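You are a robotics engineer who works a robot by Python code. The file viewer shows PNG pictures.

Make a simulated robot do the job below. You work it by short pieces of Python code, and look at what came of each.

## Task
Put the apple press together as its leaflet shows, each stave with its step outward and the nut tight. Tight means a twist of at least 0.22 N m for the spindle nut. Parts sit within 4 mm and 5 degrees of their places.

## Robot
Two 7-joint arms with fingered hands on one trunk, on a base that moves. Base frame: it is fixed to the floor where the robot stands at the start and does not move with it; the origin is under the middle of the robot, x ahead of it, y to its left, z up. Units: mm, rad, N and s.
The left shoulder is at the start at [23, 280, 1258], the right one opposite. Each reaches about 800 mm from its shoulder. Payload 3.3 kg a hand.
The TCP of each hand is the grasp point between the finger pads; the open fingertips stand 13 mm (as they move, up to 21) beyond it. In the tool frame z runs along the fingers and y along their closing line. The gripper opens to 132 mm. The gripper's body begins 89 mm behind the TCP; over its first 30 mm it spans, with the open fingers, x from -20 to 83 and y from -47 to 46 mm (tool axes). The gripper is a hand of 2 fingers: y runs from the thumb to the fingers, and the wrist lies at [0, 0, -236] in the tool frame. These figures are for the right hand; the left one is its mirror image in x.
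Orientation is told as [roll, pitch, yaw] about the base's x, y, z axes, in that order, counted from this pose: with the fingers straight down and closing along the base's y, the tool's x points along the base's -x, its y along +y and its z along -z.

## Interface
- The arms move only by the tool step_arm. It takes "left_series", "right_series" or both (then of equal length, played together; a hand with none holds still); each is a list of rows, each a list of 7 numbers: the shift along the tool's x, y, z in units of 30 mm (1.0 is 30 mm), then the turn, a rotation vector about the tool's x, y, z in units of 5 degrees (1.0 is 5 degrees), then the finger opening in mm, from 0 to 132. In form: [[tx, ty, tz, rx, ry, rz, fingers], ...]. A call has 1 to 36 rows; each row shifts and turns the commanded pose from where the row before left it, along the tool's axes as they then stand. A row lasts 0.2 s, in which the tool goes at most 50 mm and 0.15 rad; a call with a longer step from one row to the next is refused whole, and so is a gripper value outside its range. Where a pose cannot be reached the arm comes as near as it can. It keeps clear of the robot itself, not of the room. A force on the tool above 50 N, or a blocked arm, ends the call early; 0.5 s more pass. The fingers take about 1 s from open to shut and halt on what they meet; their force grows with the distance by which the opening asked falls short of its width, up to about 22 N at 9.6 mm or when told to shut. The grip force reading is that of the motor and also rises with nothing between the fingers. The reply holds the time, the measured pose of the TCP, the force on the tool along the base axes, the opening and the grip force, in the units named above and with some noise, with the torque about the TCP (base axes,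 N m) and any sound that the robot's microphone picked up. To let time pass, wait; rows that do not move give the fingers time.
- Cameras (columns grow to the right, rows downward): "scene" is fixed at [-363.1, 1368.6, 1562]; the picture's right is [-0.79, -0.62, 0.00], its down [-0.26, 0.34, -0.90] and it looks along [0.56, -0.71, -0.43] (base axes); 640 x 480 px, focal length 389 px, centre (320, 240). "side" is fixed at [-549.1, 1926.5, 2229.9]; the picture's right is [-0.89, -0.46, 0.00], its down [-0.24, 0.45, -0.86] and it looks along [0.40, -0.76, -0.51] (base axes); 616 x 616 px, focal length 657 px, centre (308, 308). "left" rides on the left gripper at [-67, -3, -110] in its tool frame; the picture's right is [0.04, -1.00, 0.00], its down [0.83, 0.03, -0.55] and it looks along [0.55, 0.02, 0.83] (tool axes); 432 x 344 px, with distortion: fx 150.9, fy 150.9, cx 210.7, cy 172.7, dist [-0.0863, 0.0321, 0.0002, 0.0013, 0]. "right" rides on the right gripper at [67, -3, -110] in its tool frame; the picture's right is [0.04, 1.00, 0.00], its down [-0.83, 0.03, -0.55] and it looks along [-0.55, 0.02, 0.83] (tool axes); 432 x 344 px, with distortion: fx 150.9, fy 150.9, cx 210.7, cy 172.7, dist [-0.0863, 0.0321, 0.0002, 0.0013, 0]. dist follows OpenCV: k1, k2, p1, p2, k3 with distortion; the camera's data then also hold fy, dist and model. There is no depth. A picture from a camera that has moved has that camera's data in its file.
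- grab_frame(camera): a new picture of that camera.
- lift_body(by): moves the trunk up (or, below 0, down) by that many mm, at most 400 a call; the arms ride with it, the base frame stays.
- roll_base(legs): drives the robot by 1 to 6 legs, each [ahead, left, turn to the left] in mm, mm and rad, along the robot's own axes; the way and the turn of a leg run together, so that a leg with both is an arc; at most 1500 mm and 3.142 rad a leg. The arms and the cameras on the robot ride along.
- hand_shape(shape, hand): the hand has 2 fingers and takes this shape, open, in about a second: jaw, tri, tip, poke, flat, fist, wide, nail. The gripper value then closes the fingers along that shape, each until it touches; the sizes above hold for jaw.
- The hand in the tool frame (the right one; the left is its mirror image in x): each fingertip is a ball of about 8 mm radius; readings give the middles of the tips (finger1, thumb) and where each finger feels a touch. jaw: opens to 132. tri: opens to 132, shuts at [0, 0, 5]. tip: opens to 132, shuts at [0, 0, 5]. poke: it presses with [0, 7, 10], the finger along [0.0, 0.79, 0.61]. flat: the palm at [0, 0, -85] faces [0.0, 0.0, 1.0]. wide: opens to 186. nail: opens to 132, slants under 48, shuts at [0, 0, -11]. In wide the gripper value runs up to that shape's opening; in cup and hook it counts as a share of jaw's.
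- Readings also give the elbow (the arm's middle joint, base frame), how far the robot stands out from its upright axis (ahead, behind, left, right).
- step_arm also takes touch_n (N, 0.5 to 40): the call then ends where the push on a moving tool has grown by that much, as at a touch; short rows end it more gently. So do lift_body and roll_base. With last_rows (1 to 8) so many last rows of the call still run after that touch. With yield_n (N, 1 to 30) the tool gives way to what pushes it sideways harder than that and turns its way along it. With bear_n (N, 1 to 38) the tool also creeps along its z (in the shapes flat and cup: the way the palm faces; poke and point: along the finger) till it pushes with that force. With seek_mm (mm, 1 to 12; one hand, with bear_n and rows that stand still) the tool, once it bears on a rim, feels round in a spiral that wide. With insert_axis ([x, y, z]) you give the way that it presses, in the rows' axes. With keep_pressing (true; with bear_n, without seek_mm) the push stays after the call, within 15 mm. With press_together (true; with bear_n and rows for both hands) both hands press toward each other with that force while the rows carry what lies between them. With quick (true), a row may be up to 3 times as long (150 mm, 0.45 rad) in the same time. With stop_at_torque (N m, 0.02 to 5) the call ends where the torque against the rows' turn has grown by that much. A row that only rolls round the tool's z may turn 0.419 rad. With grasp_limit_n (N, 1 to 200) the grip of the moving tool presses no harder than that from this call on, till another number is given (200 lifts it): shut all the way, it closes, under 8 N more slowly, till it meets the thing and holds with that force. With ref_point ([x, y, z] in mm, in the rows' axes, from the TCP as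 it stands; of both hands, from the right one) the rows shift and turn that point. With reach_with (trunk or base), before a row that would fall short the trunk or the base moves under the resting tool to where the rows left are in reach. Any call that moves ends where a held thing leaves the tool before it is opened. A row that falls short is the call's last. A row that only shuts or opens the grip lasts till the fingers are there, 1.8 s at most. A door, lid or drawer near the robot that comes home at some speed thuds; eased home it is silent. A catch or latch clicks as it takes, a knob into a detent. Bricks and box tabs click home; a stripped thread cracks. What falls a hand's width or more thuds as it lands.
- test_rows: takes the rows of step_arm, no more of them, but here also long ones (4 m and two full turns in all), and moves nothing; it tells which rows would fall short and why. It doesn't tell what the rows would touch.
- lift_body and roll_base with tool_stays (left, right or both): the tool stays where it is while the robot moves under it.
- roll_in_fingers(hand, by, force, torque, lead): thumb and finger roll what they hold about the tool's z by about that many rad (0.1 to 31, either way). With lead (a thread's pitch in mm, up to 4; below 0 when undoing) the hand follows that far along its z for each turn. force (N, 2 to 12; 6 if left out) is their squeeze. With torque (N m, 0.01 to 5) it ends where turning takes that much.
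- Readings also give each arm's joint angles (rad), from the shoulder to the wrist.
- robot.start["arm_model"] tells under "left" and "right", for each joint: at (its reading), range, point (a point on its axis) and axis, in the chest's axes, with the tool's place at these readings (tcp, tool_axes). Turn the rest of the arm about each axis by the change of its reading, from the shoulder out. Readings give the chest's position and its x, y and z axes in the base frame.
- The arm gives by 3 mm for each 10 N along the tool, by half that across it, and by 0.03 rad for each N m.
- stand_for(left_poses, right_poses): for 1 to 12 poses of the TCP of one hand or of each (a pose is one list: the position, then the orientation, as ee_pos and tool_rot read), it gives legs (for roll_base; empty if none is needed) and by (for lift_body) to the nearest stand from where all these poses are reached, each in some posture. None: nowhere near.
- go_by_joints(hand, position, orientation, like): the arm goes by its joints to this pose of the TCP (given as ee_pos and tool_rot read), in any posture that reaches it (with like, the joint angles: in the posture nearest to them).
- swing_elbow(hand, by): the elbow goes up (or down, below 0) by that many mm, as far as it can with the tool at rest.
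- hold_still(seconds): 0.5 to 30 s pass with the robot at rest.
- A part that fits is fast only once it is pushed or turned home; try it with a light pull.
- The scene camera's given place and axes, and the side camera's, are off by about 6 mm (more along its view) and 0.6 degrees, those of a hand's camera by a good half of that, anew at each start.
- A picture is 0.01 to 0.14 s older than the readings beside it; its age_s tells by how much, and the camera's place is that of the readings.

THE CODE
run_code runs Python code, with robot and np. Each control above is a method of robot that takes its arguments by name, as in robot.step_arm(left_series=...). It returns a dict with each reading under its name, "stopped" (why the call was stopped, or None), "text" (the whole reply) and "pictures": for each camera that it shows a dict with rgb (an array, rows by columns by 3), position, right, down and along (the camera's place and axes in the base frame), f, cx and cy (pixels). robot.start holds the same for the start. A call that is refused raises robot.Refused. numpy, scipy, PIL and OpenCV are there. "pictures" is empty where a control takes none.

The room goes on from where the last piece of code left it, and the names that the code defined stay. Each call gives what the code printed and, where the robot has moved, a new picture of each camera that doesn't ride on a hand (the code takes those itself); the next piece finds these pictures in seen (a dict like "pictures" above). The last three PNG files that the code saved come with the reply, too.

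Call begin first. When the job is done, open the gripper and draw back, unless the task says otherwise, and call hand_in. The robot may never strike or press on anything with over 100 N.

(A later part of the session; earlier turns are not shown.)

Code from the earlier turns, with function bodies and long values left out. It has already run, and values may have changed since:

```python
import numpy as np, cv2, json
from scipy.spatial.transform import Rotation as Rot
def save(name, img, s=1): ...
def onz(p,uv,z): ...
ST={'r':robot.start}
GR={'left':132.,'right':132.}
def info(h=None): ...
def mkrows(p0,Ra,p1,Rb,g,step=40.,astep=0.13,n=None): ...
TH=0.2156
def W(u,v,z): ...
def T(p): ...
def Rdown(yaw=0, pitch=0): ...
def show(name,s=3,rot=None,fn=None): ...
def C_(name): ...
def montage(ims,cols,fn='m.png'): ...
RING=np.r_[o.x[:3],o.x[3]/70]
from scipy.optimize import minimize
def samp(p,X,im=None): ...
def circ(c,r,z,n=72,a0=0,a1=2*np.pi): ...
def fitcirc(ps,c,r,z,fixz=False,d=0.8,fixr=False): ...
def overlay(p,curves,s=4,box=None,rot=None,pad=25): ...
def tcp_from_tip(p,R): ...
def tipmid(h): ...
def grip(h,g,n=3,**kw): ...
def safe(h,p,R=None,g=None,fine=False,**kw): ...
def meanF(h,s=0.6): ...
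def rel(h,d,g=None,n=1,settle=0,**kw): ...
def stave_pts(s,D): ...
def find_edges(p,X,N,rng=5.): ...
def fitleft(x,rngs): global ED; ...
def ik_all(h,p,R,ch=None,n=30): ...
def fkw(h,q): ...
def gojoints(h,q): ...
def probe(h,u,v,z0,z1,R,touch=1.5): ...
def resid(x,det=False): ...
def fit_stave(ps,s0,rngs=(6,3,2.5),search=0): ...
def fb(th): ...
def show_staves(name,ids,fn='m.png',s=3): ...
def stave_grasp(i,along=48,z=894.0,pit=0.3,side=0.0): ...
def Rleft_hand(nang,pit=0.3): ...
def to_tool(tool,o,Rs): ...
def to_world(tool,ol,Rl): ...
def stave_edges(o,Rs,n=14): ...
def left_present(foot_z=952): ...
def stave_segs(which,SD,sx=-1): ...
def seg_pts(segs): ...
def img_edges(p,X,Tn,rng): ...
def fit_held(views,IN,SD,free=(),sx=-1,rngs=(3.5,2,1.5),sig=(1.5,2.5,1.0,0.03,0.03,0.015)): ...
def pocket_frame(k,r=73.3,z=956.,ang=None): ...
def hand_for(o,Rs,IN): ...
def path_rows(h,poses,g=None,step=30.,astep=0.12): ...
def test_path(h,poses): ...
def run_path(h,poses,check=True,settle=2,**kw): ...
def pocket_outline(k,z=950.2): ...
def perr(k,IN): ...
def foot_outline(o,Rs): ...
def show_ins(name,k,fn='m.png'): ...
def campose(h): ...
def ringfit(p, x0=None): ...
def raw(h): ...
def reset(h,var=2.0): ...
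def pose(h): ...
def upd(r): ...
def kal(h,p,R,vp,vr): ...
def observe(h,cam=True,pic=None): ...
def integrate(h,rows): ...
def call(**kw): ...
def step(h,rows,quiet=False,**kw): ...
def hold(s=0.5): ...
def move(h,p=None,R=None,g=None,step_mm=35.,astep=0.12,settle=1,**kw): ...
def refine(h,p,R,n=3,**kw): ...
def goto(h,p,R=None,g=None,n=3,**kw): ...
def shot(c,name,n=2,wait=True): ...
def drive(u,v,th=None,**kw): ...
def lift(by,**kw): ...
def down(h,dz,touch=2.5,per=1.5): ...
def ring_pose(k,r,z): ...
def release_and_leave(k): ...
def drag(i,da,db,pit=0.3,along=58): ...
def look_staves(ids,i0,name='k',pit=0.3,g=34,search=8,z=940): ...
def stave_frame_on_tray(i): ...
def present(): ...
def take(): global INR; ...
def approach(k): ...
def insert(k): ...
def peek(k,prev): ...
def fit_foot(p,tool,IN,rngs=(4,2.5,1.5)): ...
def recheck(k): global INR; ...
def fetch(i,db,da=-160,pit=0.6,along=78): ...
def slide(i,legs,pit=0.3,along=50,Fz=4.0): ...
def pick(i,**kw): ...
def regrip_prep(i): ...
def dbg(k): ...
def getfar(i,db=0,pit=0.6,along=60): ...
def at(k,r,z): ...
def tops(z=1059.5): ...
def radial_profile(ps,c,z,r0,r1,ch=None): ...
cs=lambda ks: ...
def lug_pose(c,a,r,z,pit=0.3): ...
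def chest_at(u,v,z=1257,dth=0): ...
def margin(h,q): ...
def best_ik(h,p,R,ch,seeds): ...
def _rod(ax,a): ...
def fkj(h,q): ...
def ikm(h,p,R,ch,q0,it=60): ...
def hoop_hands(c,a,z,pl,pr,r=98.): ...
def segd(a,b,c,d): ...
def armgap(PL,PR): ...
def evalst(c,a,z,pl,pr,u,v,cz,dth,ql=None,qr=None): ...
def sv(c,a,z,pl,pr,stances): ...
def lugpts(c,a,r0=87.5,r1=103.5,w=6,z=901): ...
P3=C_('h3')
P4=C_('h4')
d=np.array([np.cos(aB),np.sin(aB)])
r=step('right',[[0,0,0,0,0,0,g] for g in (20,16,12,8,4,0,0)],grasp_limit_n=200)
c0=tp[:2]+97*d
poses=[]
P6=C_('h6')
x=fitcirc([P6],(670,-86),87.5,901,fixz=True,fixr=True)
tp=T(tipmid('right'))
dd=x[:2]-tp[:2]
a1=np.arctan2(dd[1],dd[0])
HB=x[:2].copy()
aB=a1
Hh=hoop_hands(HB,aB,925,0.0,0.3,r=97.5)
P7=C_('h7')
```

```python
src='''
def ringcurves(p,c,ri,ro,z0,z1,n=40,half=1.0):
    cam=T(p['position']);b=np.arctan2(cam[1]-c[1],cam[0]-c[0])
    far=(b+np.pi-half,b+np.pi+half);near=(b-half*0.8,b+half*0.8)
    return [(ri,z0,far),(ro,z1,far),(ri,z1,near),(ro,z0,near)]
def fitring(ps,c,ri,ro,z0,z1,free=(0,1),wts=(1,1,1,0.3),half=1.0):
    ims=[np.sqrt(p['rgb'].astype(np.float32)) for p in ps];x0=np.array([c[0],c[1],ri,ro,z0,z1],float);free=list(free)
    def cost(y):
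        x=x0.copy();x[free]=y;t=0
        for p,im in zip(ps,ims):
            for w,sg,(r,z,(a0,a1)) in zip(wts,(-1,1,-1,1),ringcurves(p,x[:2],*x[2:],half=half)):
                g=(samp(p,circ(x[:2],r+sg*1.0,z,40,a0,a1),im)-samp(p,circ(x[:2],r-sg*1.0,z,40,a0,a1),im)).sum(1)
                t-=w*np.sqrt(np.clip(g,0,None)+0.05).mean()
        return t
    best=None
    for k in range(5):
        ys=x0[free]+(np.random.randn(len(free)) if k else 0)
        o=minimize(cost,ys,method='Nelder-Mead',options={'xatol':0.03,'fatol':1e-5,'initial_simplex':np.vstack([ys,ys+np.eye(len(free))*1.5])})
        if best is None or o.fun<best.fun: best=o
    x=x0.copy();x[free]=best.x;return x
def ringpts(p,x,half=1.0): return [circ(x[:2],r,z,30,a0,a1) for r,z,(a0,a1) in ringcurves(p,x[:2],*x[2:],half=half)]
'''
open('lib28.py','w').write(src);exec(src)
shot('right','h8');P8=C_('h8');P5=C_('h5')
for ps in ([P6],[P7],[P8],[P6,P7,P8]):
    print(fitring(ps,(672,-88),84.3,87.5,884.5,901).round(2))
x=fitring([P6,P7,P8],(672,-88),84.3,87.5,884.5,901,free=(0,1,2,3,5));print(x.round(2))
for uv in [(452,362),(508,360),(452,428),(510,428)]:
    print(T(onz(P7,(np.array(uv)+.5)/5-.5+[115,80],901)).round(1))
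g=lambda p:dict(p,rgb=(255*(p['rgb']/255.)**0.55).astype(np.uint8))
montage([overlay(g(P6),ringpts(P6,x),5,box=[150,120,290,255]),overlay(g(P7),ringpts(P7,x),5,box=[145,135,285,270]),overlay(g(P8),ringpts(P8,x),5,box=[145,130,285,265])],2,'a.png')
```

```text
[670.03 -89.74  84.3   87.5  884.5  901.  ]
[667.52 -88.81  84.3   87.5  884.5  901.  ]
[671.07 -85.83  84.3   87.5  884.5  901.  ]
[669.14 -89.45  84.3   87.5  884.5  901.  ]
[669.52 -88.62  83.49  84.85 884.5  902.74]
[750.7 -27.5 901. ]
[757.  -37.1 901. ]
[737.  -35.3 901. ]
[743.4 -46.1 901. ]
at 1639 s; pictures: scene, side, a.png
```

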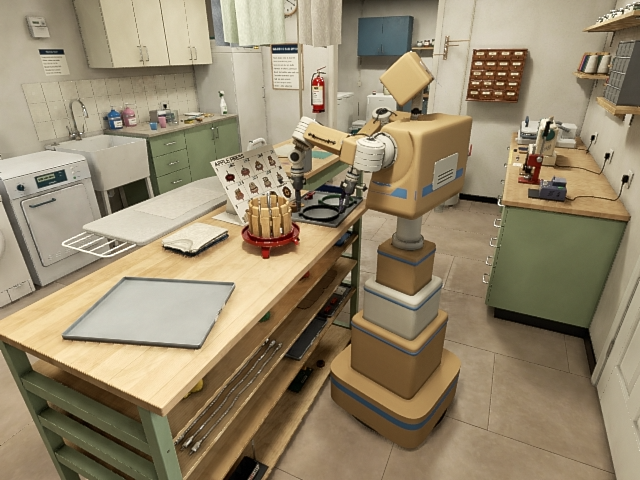

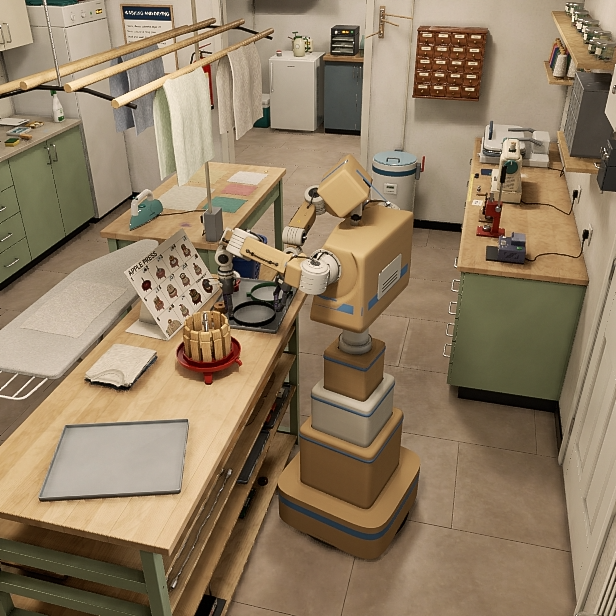

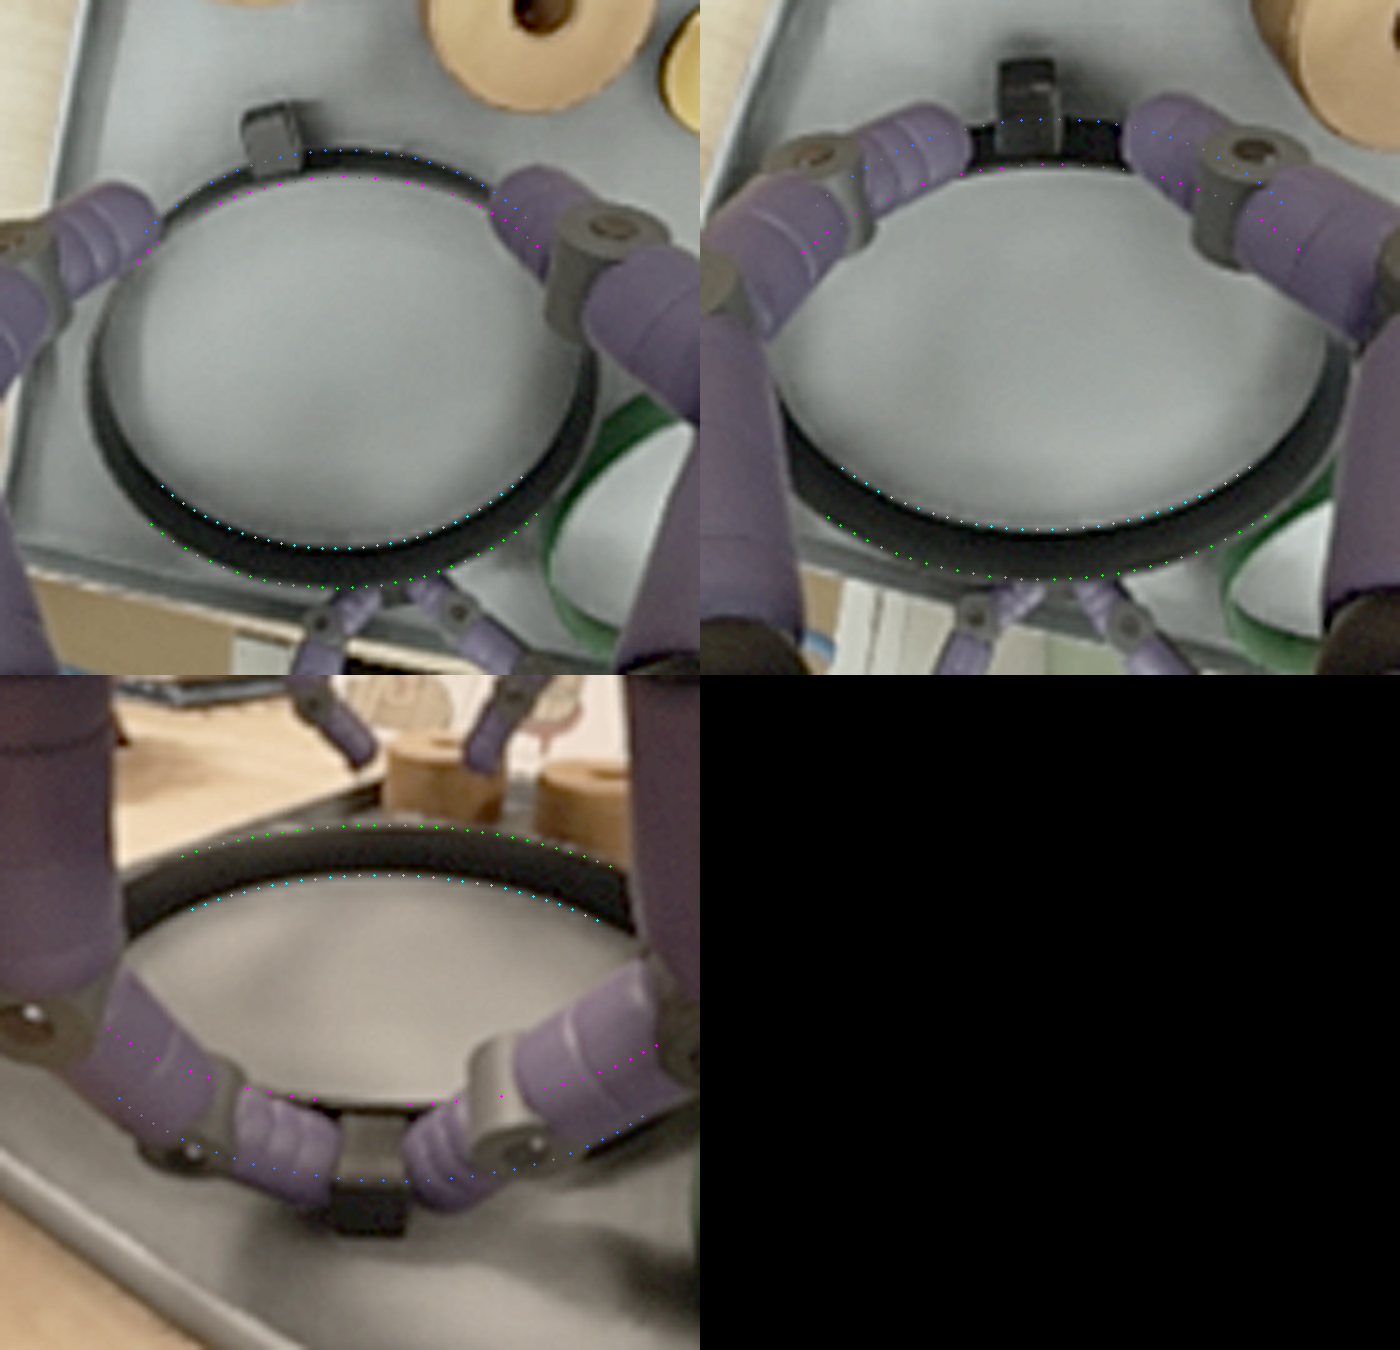

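```python
aB=0.60;RL=Rdown(aB,0.0)
goto('left',tcp_from_tip(W(749.0,-35.6,912),RL),RL,g=28)
move('left',tcp_from_tip(W(749.0,-35.6,898),RL),RL,settle=2)
r=down('left',8,touch=2.0,per=0.8);print(r['stopped'],T(tipmid('left')),meanF('left'))
shot('left','h9');P9=C_('h9')
save('b.png',overlay(g(P9),[lugpts((669.5,-88.6),0.59,85.5,101.5)],6,box=[135,100,295,230]))
```

```text
stopped in row 8 (left hand): the force on the tool changed by as much as was asked; the commanded pose now lies on the row's line, as far along as the tool got [749.15 -36.41 893.5 ] [-0.01  0.16  0.87]
at 1646 s; pictures: scene, side, b.png
```

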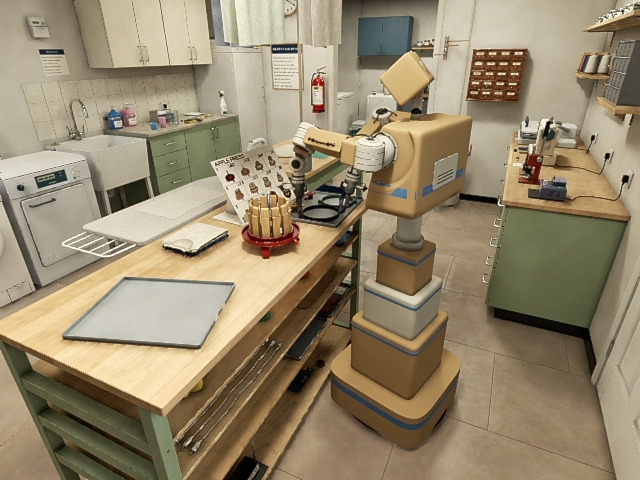

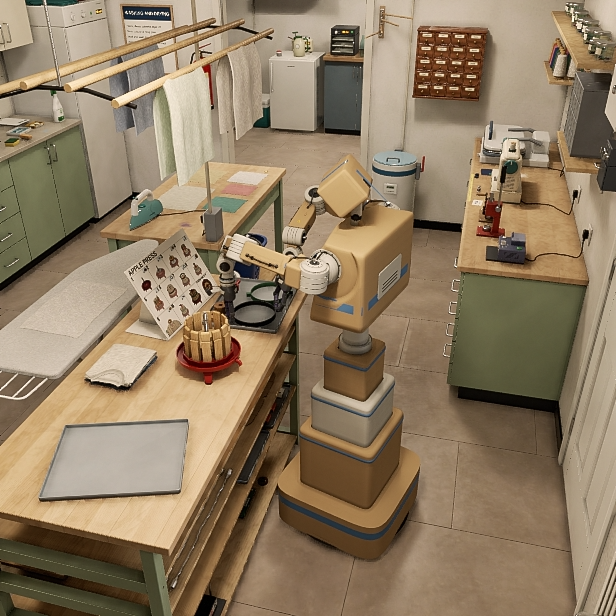

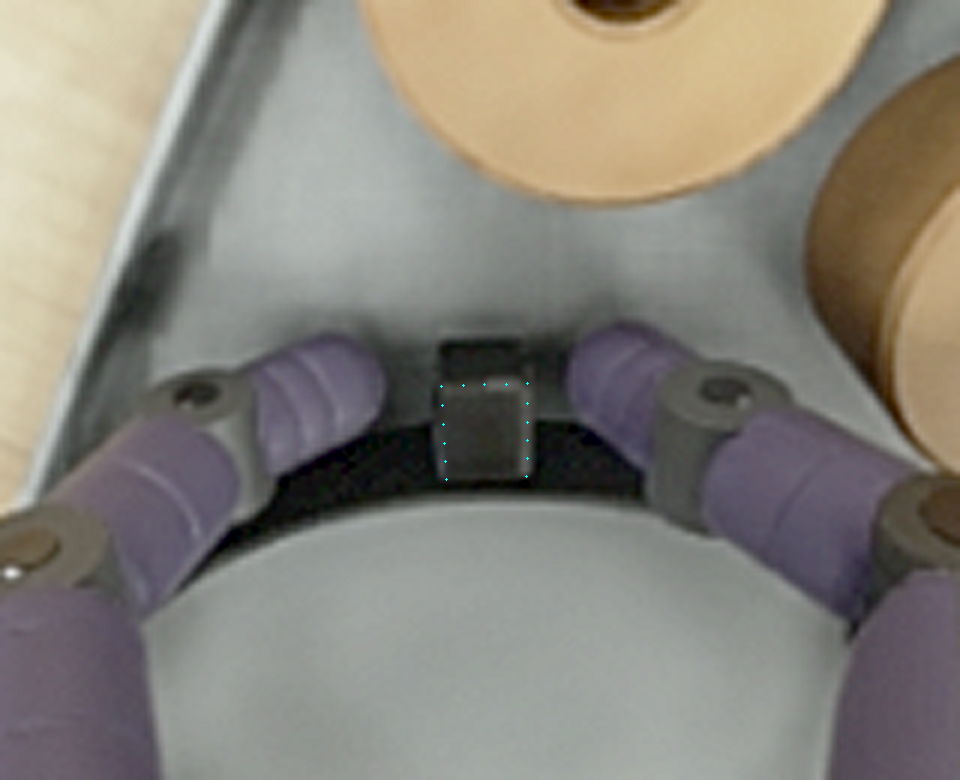

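```python
src='''
PIN=np.array([0,0,3.])
def pinch(h): p,R=pose(h);return p+R@PIN
def rows2(d=(0,0,0),da=0.,dpl=0.,dpr=0.,n=None,step=20.,astep=0.07,about=None):
    c=(pinch('left')+pinch('right'))/2 if about is None else about;D=W(*d);out={}
    if n is None: n=max(1,int(np.ceil((np.linalg.norm(D)+100*abs(da))/step)),int(np.ceil(max(abs(da),abs(dpl),abs(dpr))/astep)))
    for h,dp in (('left',dpl),('right',dpr)):
        p0,Ra=pose(h);R00=Ra.copy();k0=pinch(h);rows=[]
        for i in range(1,n+1):
            s=i/n;Rz=Rot.from_euler('z',da*s).as_matrix()
            Rb=Rz@R00@Rot.from_euler('y',-dp*s).as_matrix();p1=c+D*s+Rz@(k0-c)-Rb@PIN
            rows+=mkrows(p0,Ra,p1,Rb,GR[h],n=1);p0,Ra=p1,Rb
        out[h+'_series']=rows
    return out
def both(d=(0,0,0),da=0.,dpl=0.,dpr=0.,n=None,settle=2,check=True,step=20.,**kw):
    rr=rows2(d,da,dpl,dpr,n,step=step)
    if check:
        t=robot.test_rows(**rr)['text']
        if not t.startswith('every'): raise RuntimeError(t[:700])
    for h in ('left','right'): rr[h+'_series']+=[[0,0,0,0,0,0,GR[h]]]*settle
    return call(**rr,**kw)
def st2(s=0.6):
    r=hold(s)
    for h in ('left','right'): print(h,'pinch',T(pinch(h)).round(1),'F',T(r[h+'_mean force']).round(2),'w',r[h+'_width'],'gf',r[h+'_gripper_force'],'touch',r.get(h+'_touch'),'q',np.round(r[h+'_joint angles'],2))
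    return T(r['left_mean force']),T(r['right_mean force'])
'''
open('lib29.py','w').write(src);exec(src)
# check the sign of the pitch increment
print(np.abs(Rdown(0.6,0.1)@Rot.from_euler('y',-0.1).as_matrix()-Rdown(0.6,0.2)).max(),np.abs(Rdown(0.6,0.1)@Rot.from_euler('y',-0.1).as_matrix()-Rdown(0.6,0.0)).max())
rel('left',(0,0,0.3),settle=1)
r=step('left',[[0,0,0,0,0,0,g_] for g_ in (24,20,16,12,8,4,0,0)],grasp_limit_n=200)
grip('left',0,2);st2()
r=both((0,0,25),n=6);print(r['stopped']);st2()
shot('left','h10');shot('right','h11');show('h10',2);show('h11',2)
```

```text
2.7755575615628914e-17 0.19866933079506122
left width 15.5 gf 21.7 F [-0.6, -0.1, 0.2] tips [[0.1, 11.3, 2.8], [0.6, -12.9, 2.9]] [('left_touch', [[-0.5, 6.4, 2.8], [-0.3, -8.0, 3.7]]), ('right_touch', [[0.0, 6.0, 2.9], [-0.4, -8.7, 4.3]])]
left pinch [748.7 -35.1 895.4] F [-0.38  0.14 -0.15] w 15.5 gf 22.1 touch [[-0.1, 5.8, 3.2], [0.0, -7.5, 2.7]] q [ 1.69 -0.02 -2.19  1.   -1.08  0.4  -1.19]
right pinch [ 591.2 -143.6  897.8] F [ 0.06 -0.37  0.03] w 13.9 gf 21.7 touch [[0.1, 6.1, 3.0], [-0.6, -7.5, 4.0]] q [ 1.69  0.01 -1.99  1.79 -0.94 -0.22  0.85]
None
left pinch [748.7 -35.1 920.4] F [-0.99 -0.28 -1.38] w 15.5 gf 22.0 touch [[0.1, 6.2, 2.4], [-0.1, -8.2, 3.3]] q [ 1.74 -0.01 -2.16  1.03 -1.12  0.43 -1.19]
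right pinch [ 591.2 -143.6  922.8] F [ 0.94  0.43 -1.13] w 13.9 gf 22.1 touch [[0.5, 5.8, 3.4], [0.3, -7.3, 3.5]] q [ 1.74  0.02 -1.95  1.83 -0.98 -0.17  0.88]
at 1654 s; pictures: scene, side, h10.png, h11.png
```

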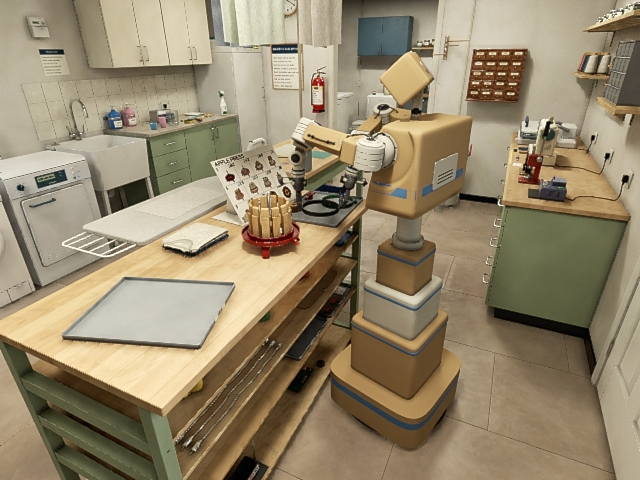

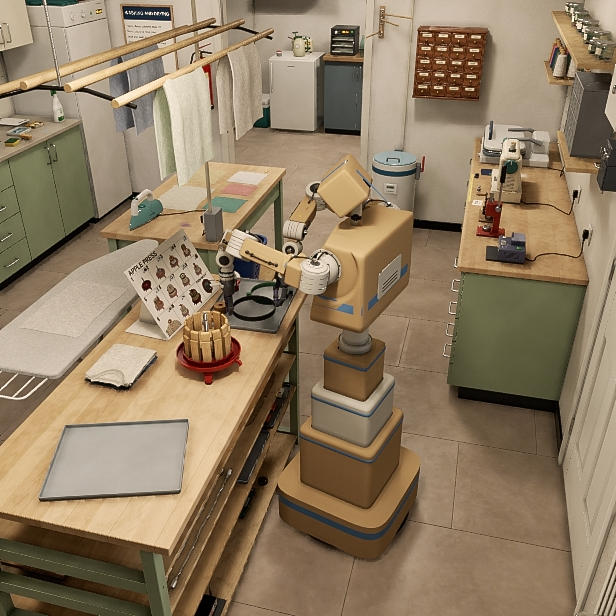

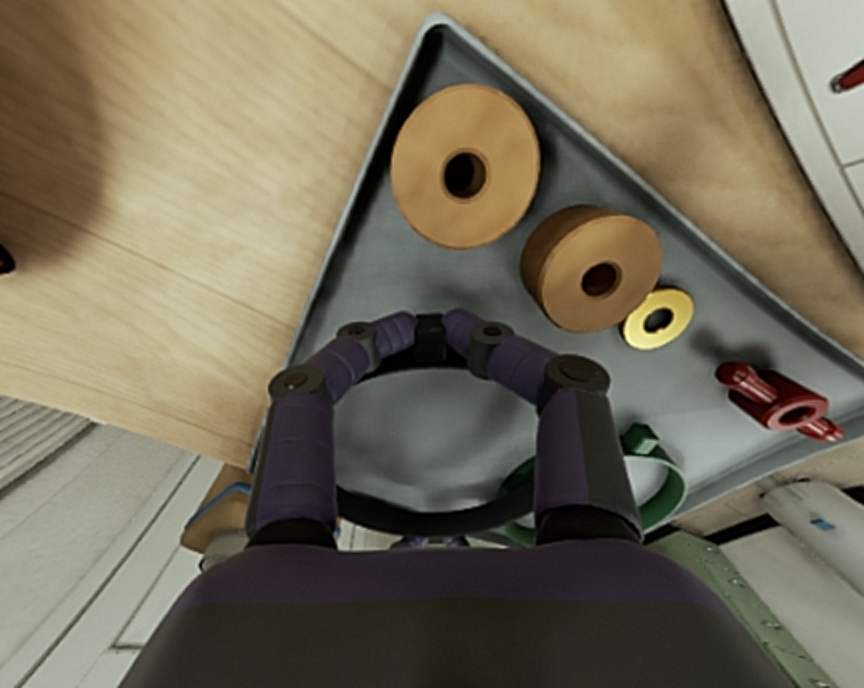

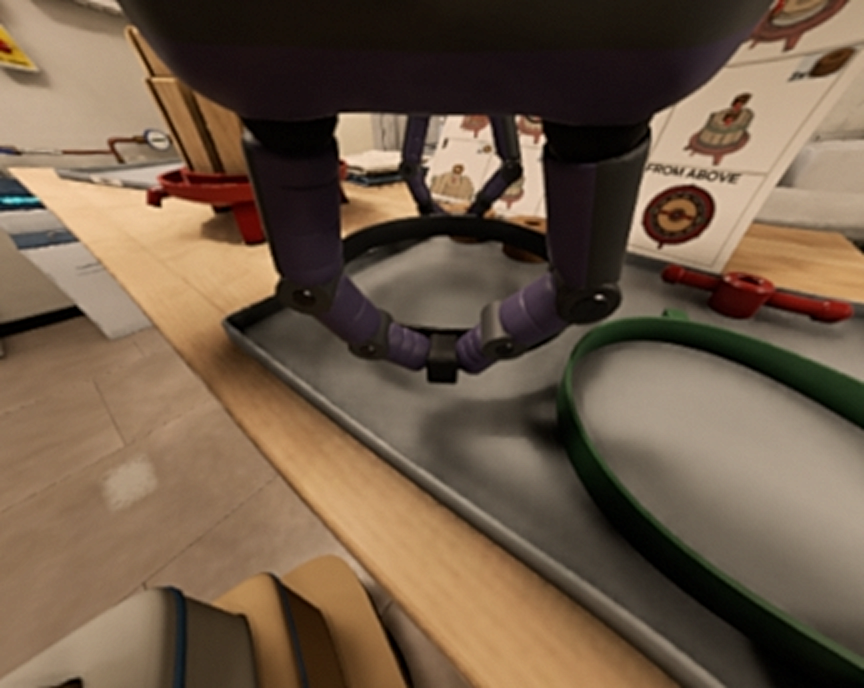

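```python
r=both((0,0,30),n=4);print(r['stopped'])
r=both((0,0,0),da=0.4,dpl=-0.08,dpr=-0.04,n=10);print(r['stopped']);st2()
r=both((0,0,0),da=0.4,dpl=-0.10,dpr=-0.05,n=10);print(r['stopped']);st2()
d=T(pinch('left')-pinch('right'));print(np.arctan2(d[1],d[0]),np.linalg.norm(d))
shot('left','h10');shot('right','h11');show('h10',2);show('h11',2)
```

```text
None
None
left pinch [721.7  -8.7 950.5] F [ 1.44  2.47 -1.79] w 15.5 gf 21.8 touch [[0.0, 5.8, 2.6], [-0.2, -7.9, 2.8]] q [ 1.78  0.24 -1.95  1.35 -1.22  0.31 -0.76]
right pinch [ 618.4 -170.   952.3] F [-1.76 -2.43 -0.91] w 13.9 gf 22.1 touch [[0.5, 6.7, 3.3], [0.4, -8.6, 3.7]] q [ 1.82  0.11 -1.96  1.67 -0.93  0.13  0.3 ]
None
left pinch [686.2   5.1 950.5] F [-0.33 -2.38 -1.73] w 15.4 gf 22.0 touch [[-0.1, 6.4, 3.4], [0.5, -8.0, 3.3]] q [ 1.71  0.47 -1.8   1.69 -1.21  0.14 -0.25]
right pinch [ 653.9 -183.8  952.3] F [ 0.66  2.59 -1.12] w 13.9 gf 22.0 touch [[-0.1, 5.7, 3.3], [-1.0, -8.4, 4.4]] q [ 1.86 -0.03 -2.12  1.33 -0.87  0.45 -0.22]
1.4010605264888634 191.59571496421205
at 1662 s; pictures: scene, side, h10.png, h11.png
```

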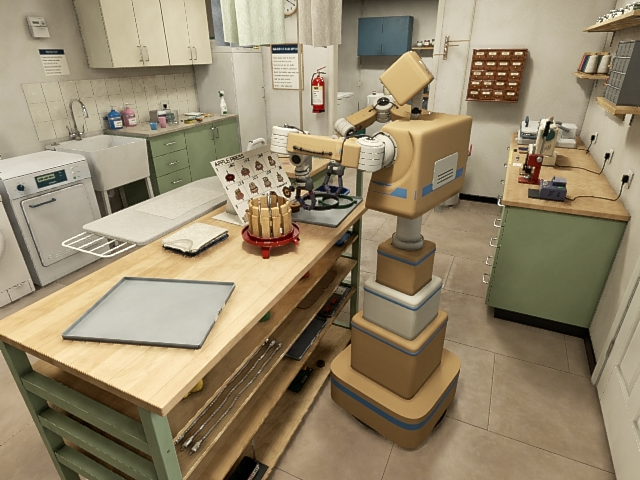

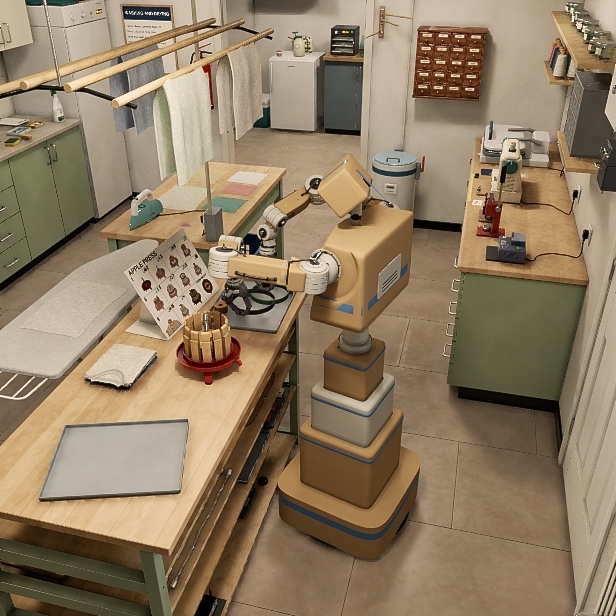

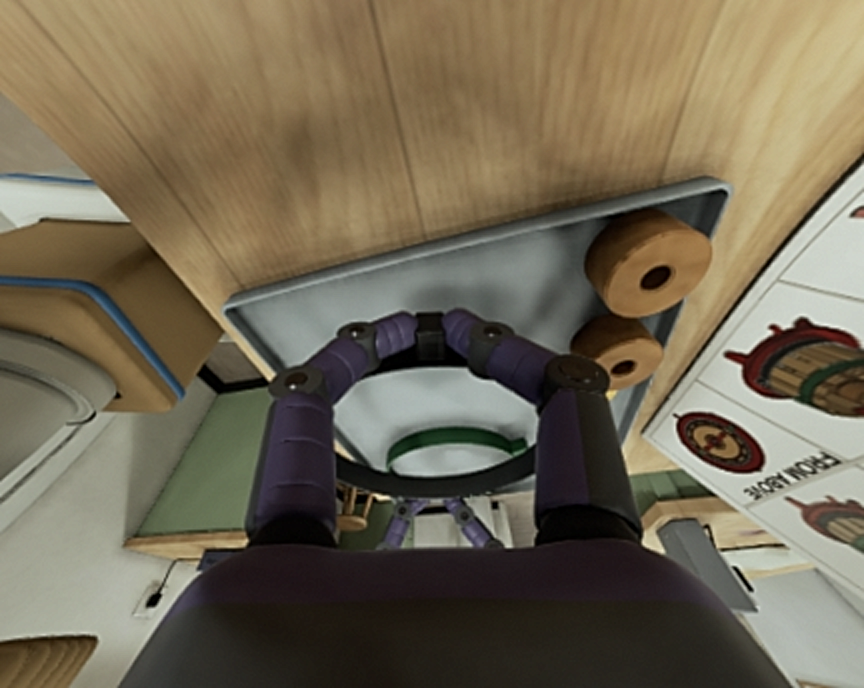

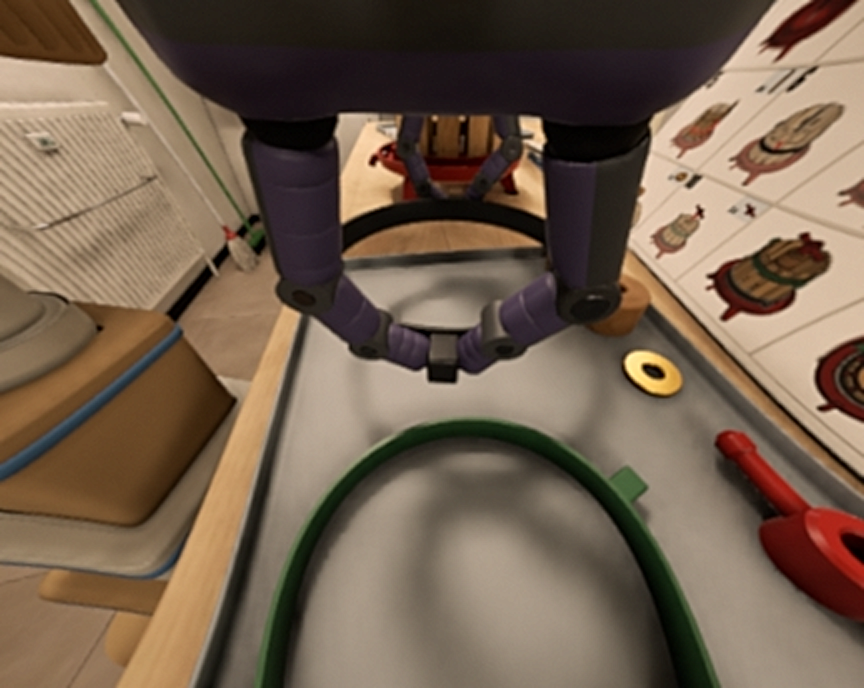

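```python
r=both((0,0,75),n=8);print(r['stopped']);st2()
r=lift(100);print(r['stopped'],r['chest position']);st2();print(r['left_elbow'],r['right_elbow'],T(np.array(r['left_elbow'])),T(np.array(r['right_elbow'])))
```

```text
None
left pinch [ 686.4    5.6 1025.1] F [-0.02  0.17 -1.81] w 14.8 gf 22.1 touch [[-0.5, 6.9, 2.6], [-0.1, -7.4, 3.7]] q [ 1.96  0.45 -1.86  1.73 -1.21  0.35 -0.16]
right pinch [ 653.7 -183.3 1029.5] F [-0.25  0.17 -0.94] w 13.9 gf 22.0 touch [[0.1, 6.4, 3.6], [0.7, -9.1, 3.5]] q [ 2.02 -0.   -2.05  1.36 -0.96  0.58 -0.21]
None [257.1, 9.3, 1361.0]
left pinch [ 687.3    4.8 1126.7] F [ 0.13  0.09 -1.37] w 14.7 gf 21.9 touch [[-0.1, 6.5, 3.0], [0.3, -7.0, 2.9]] q [ 1.77  0.46 -1.58  1.66 -1.46  0.23 -0.26]
right pinch [ 654.7 -185.8 1127.8] F [ 0.02  0.21 -1.2 ] w 13.9 gf 22.5 touch [[-0.2, 6.5, 3.2], [-0.5, -7.9, 4.1]] q [ 1.9   0.01 -1.84  1.26 -1.2   0.47 -0.36]
[558.4, 378.0, 1412.8] [541.0, -262.0, 1446.5] [ 626.34  249.79 1412.8 ] [ 472.42 -371.67 1446.5 ]
at 1669 s; pictures: scene, side
```

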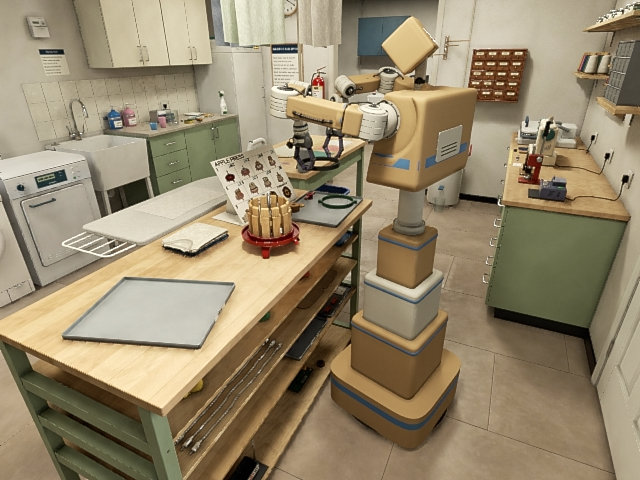

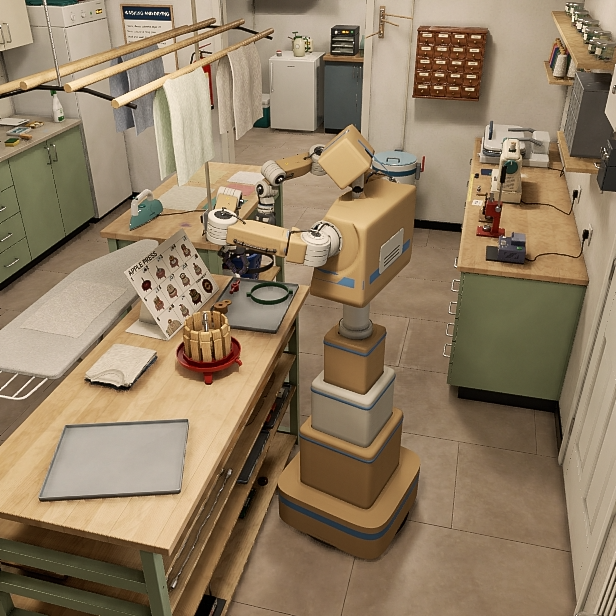

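```python
r=both((38,-60,3),n=8);print(r['stopped']);st2()
r=drive(246,160);print(r['stopped']);st2()
r=drive(248,365,TH-0.26);print(r['stopped']);st2()
shot('left','h10');shot('right','h11');show('h10',3);show('h11',3)
```

```text
None
left pinch [ 725.3  -55.2 1129.7] F [-0.35 -0.92 -1.79] w 14.7 gf 22.0 touch [[0.4, 7.6, 2.9], [-0.2, -7.2, 2.7]] q [ 1.9   0.2  -1.87  1.28 -1.25  0.44 -0.35]
right pinch [ 692.7 -245.8 1130.8] F [-0.29  1.15 -0.69] w 13.9 gf 22.0 touch [[0.7, 5.3, 2.9], [-0.1, -8.3, 4.3]] q [ 1.91 -0.   -2.01  0.99 -1.19  0.64 -0.61]
base uv [243.85 167.82] 0.222 None
None
left pinch [ 705.3  283.5 1128.6] F [-0.02 -1.27 -1.64] w 14.7 gf 21.7 touch [[0.5, 7.3, 2.7], [-0.3, -6.7, 3.3]] q [ 1.9   0.2  -1.87  1.28 -1.25  0.44 -0.35]
right pinch [ 726.6   93.3 1131.4] F [-0.42  1.36 -1.15] w 13.9 gf 21.8 touch [[0.1, 6.4, 3.5], [-0.4, -8.2, 4.0]] q [ 1.91 -0.   -2.01  0.99 -1.19  0.64 -0.61]
base uv [243.66 364.21] -0.043 None
None
left pinch [ 722.8  356.4 1131.1] F [-0.16 -0.28 -1.23] w 14.7 gf 21.9 touch [[-0.7, 7.3, 3.0], [-0.4, -6.9, 2.5]] q [ 1.9   0.2  -1.87  1.28 -1.25  0.44 -0.35]
right pinch [ 693.2  166.3 1130.2] F [-0.09  0.2  -0.88] w 13.9 gf 21.9 touch [[0.6, 6.2, 3.3], [-0.5, -7.9, 3.9]] q [ 1.91 -0.   -2.02  0.99 -1.19  0.65 -0.61]
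at 1680 s; pictures: scene, side, h10.png, h11.png
```

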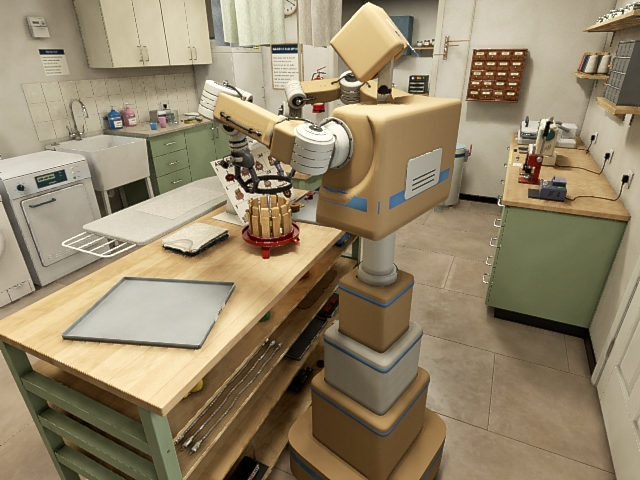

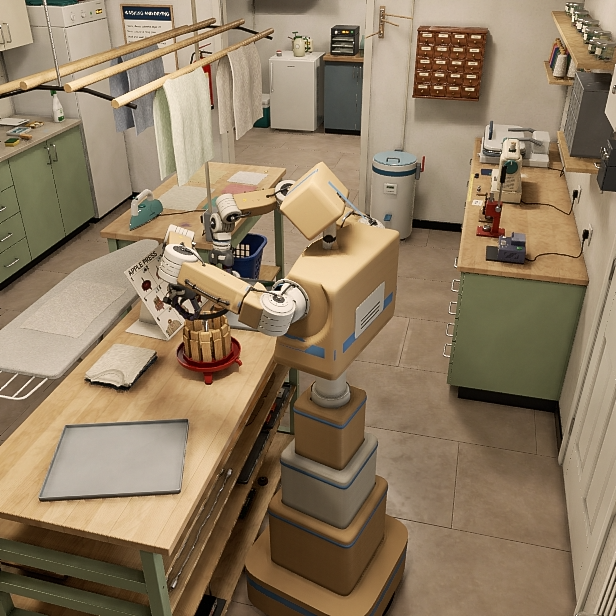

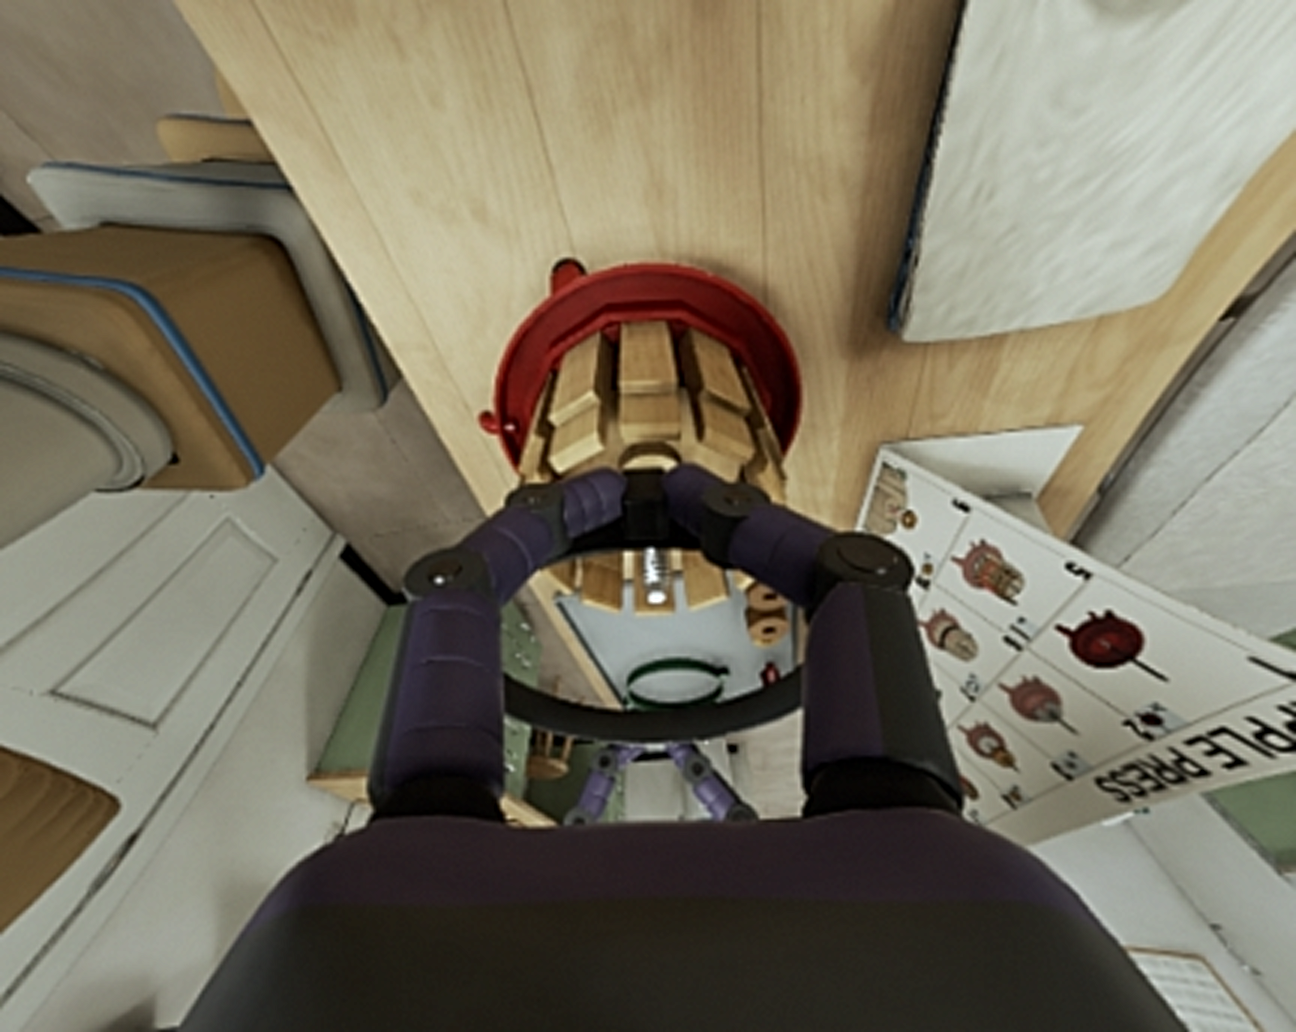

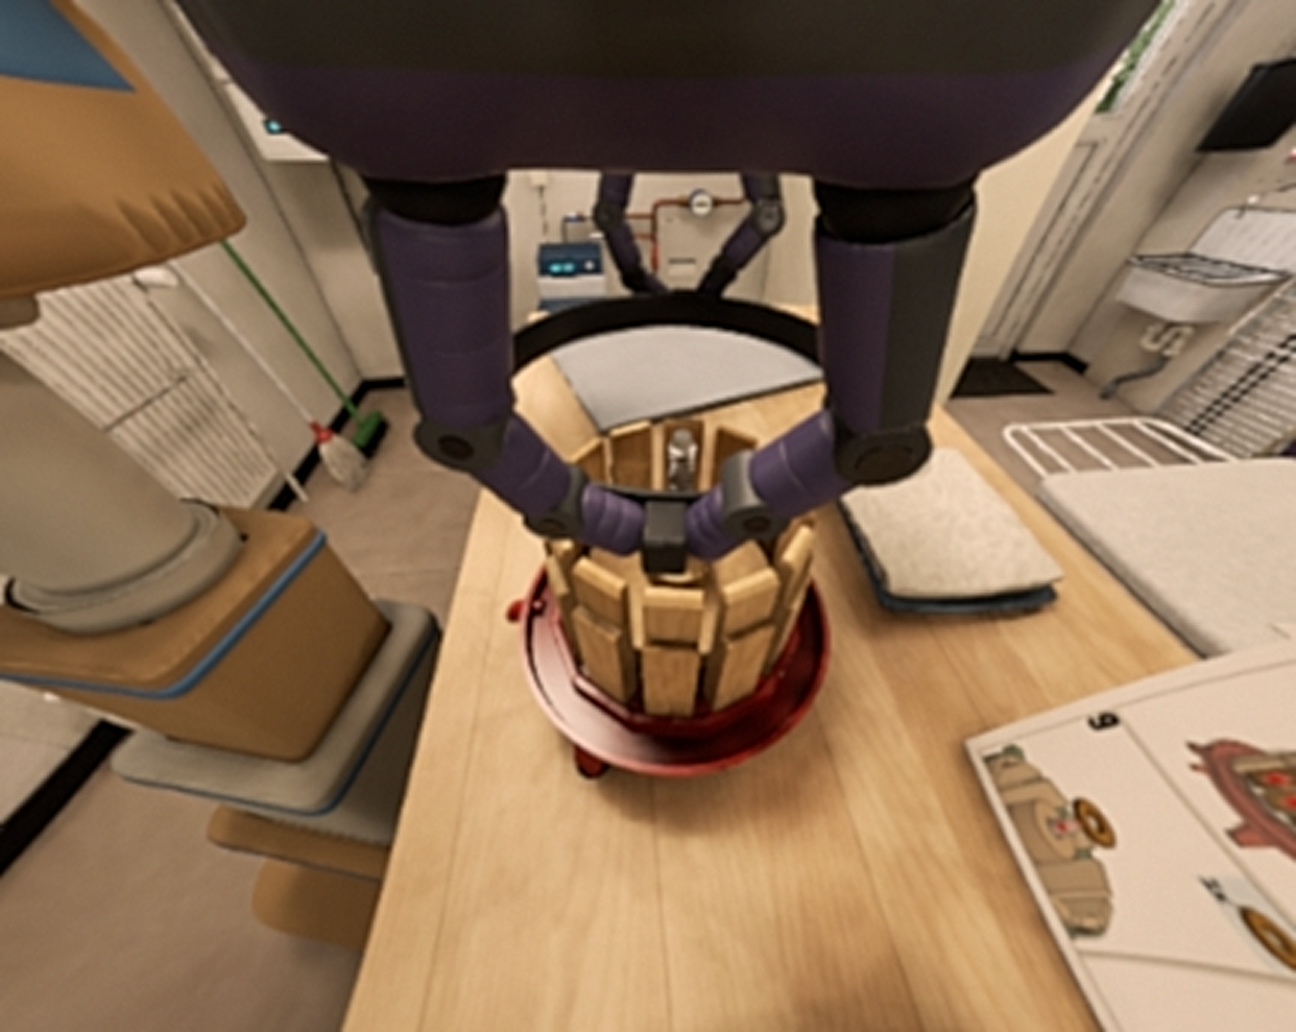

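```python
src='''
def hoopc():
    P=[pose(h)[0]+pose(h)[1]@np.array([0,-0.7,3.]) for h in ('left','right')]
    d=T(P[0]-P[1]);return T((P[0]+P[1])/2),np.arctan2(d[1],d[0]),np.linalg.norm(d),d[2]
def obs2(n=3):
    for i in range(n):
        observe('left');observe('right');both((0,0,1.0 if i%2==0 else -1.0),n=1,check=False)
    observe('left');observe('right')
def centre(z,a=1.400,off=(0,0),**kw):
    c,aa,L,dz=hoopc();return both((RING[0]+off[0]-c[0],RING[1]+off[1]-c[1],z-c[2]),da=a-aa,**kw)
'''
open('lib30.py','w').write(src);exec(src)
obs2(4);print(hoopc())
centre(1128,step=5)
r=lift(-45);print(r['stopped']);obs2(4);print(hoopc())
centre(1082,step=5);obs2(2);print(hoopc());st2()
shot('left','h10');shot('right','h11')
c,aa,L,dz=hoopc()
ims=[]
for nm in ('h10','h11'):
    P=C_(nm)
    ims.append(overlay(g(P),[circ(c,83.5,c[2]-11,90),circ(c,83.5,c[2]+6,90),circ(RING,107,945,90),circ(RING,81.5,1026,72,RING[3]+np.radians(9.5),RING[3]+np.radians(9.5)+2*np.pi)[::6],circ(RING,81.5,1026,72,RING[3]-np.radians(9.5),RING[3]-np.radians(9.5)+2*np.pi)[::6]],5,box=[125,75,305,255]))
montage(ims,2,'a.png')
```

```text
(array([ 708.77,  259.93, 1130.09]), np.float64(1.417622789643313), np.float64(191.13232340682373), np.float64(-1.9078637221737154))
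None
(array([ 712.83,  260.63, 1083.04]), np.float64(1.3946130791278868), np.float64(191.4254001766969), np.float64(-1.2411551110262735))
(array([ 712.26,  260.32, 1081.68]), np.float64(1.4014242258395115), np.float64(191.8873405756088), np.float64(-1.4837000734826233))
left pinch [ 727.7  355.  1080.9] F [ 0.29 -0.44 -1.6 ] w 14.7 gf 22.1 touch [[-0.3, 7.3, 2.7], [-0.4, -7.3, 2.9]] q [ 1.88  0.18 -1.87  1.24 -1.26  0.44 -0.39]
right pinch [ 695.4  165.9 1082.4] F [-0.23  0.59 -1.48] w 13.9 gf 21.9 touch [[-1.0, 5.6, 2.8], [0.1, -7.3, 4.2]] q [ 1.88 -0.02 -1.98  0.94 -1.23  0.62 -0.65]
at 1691 s; pictures: scene, side, a.png
```

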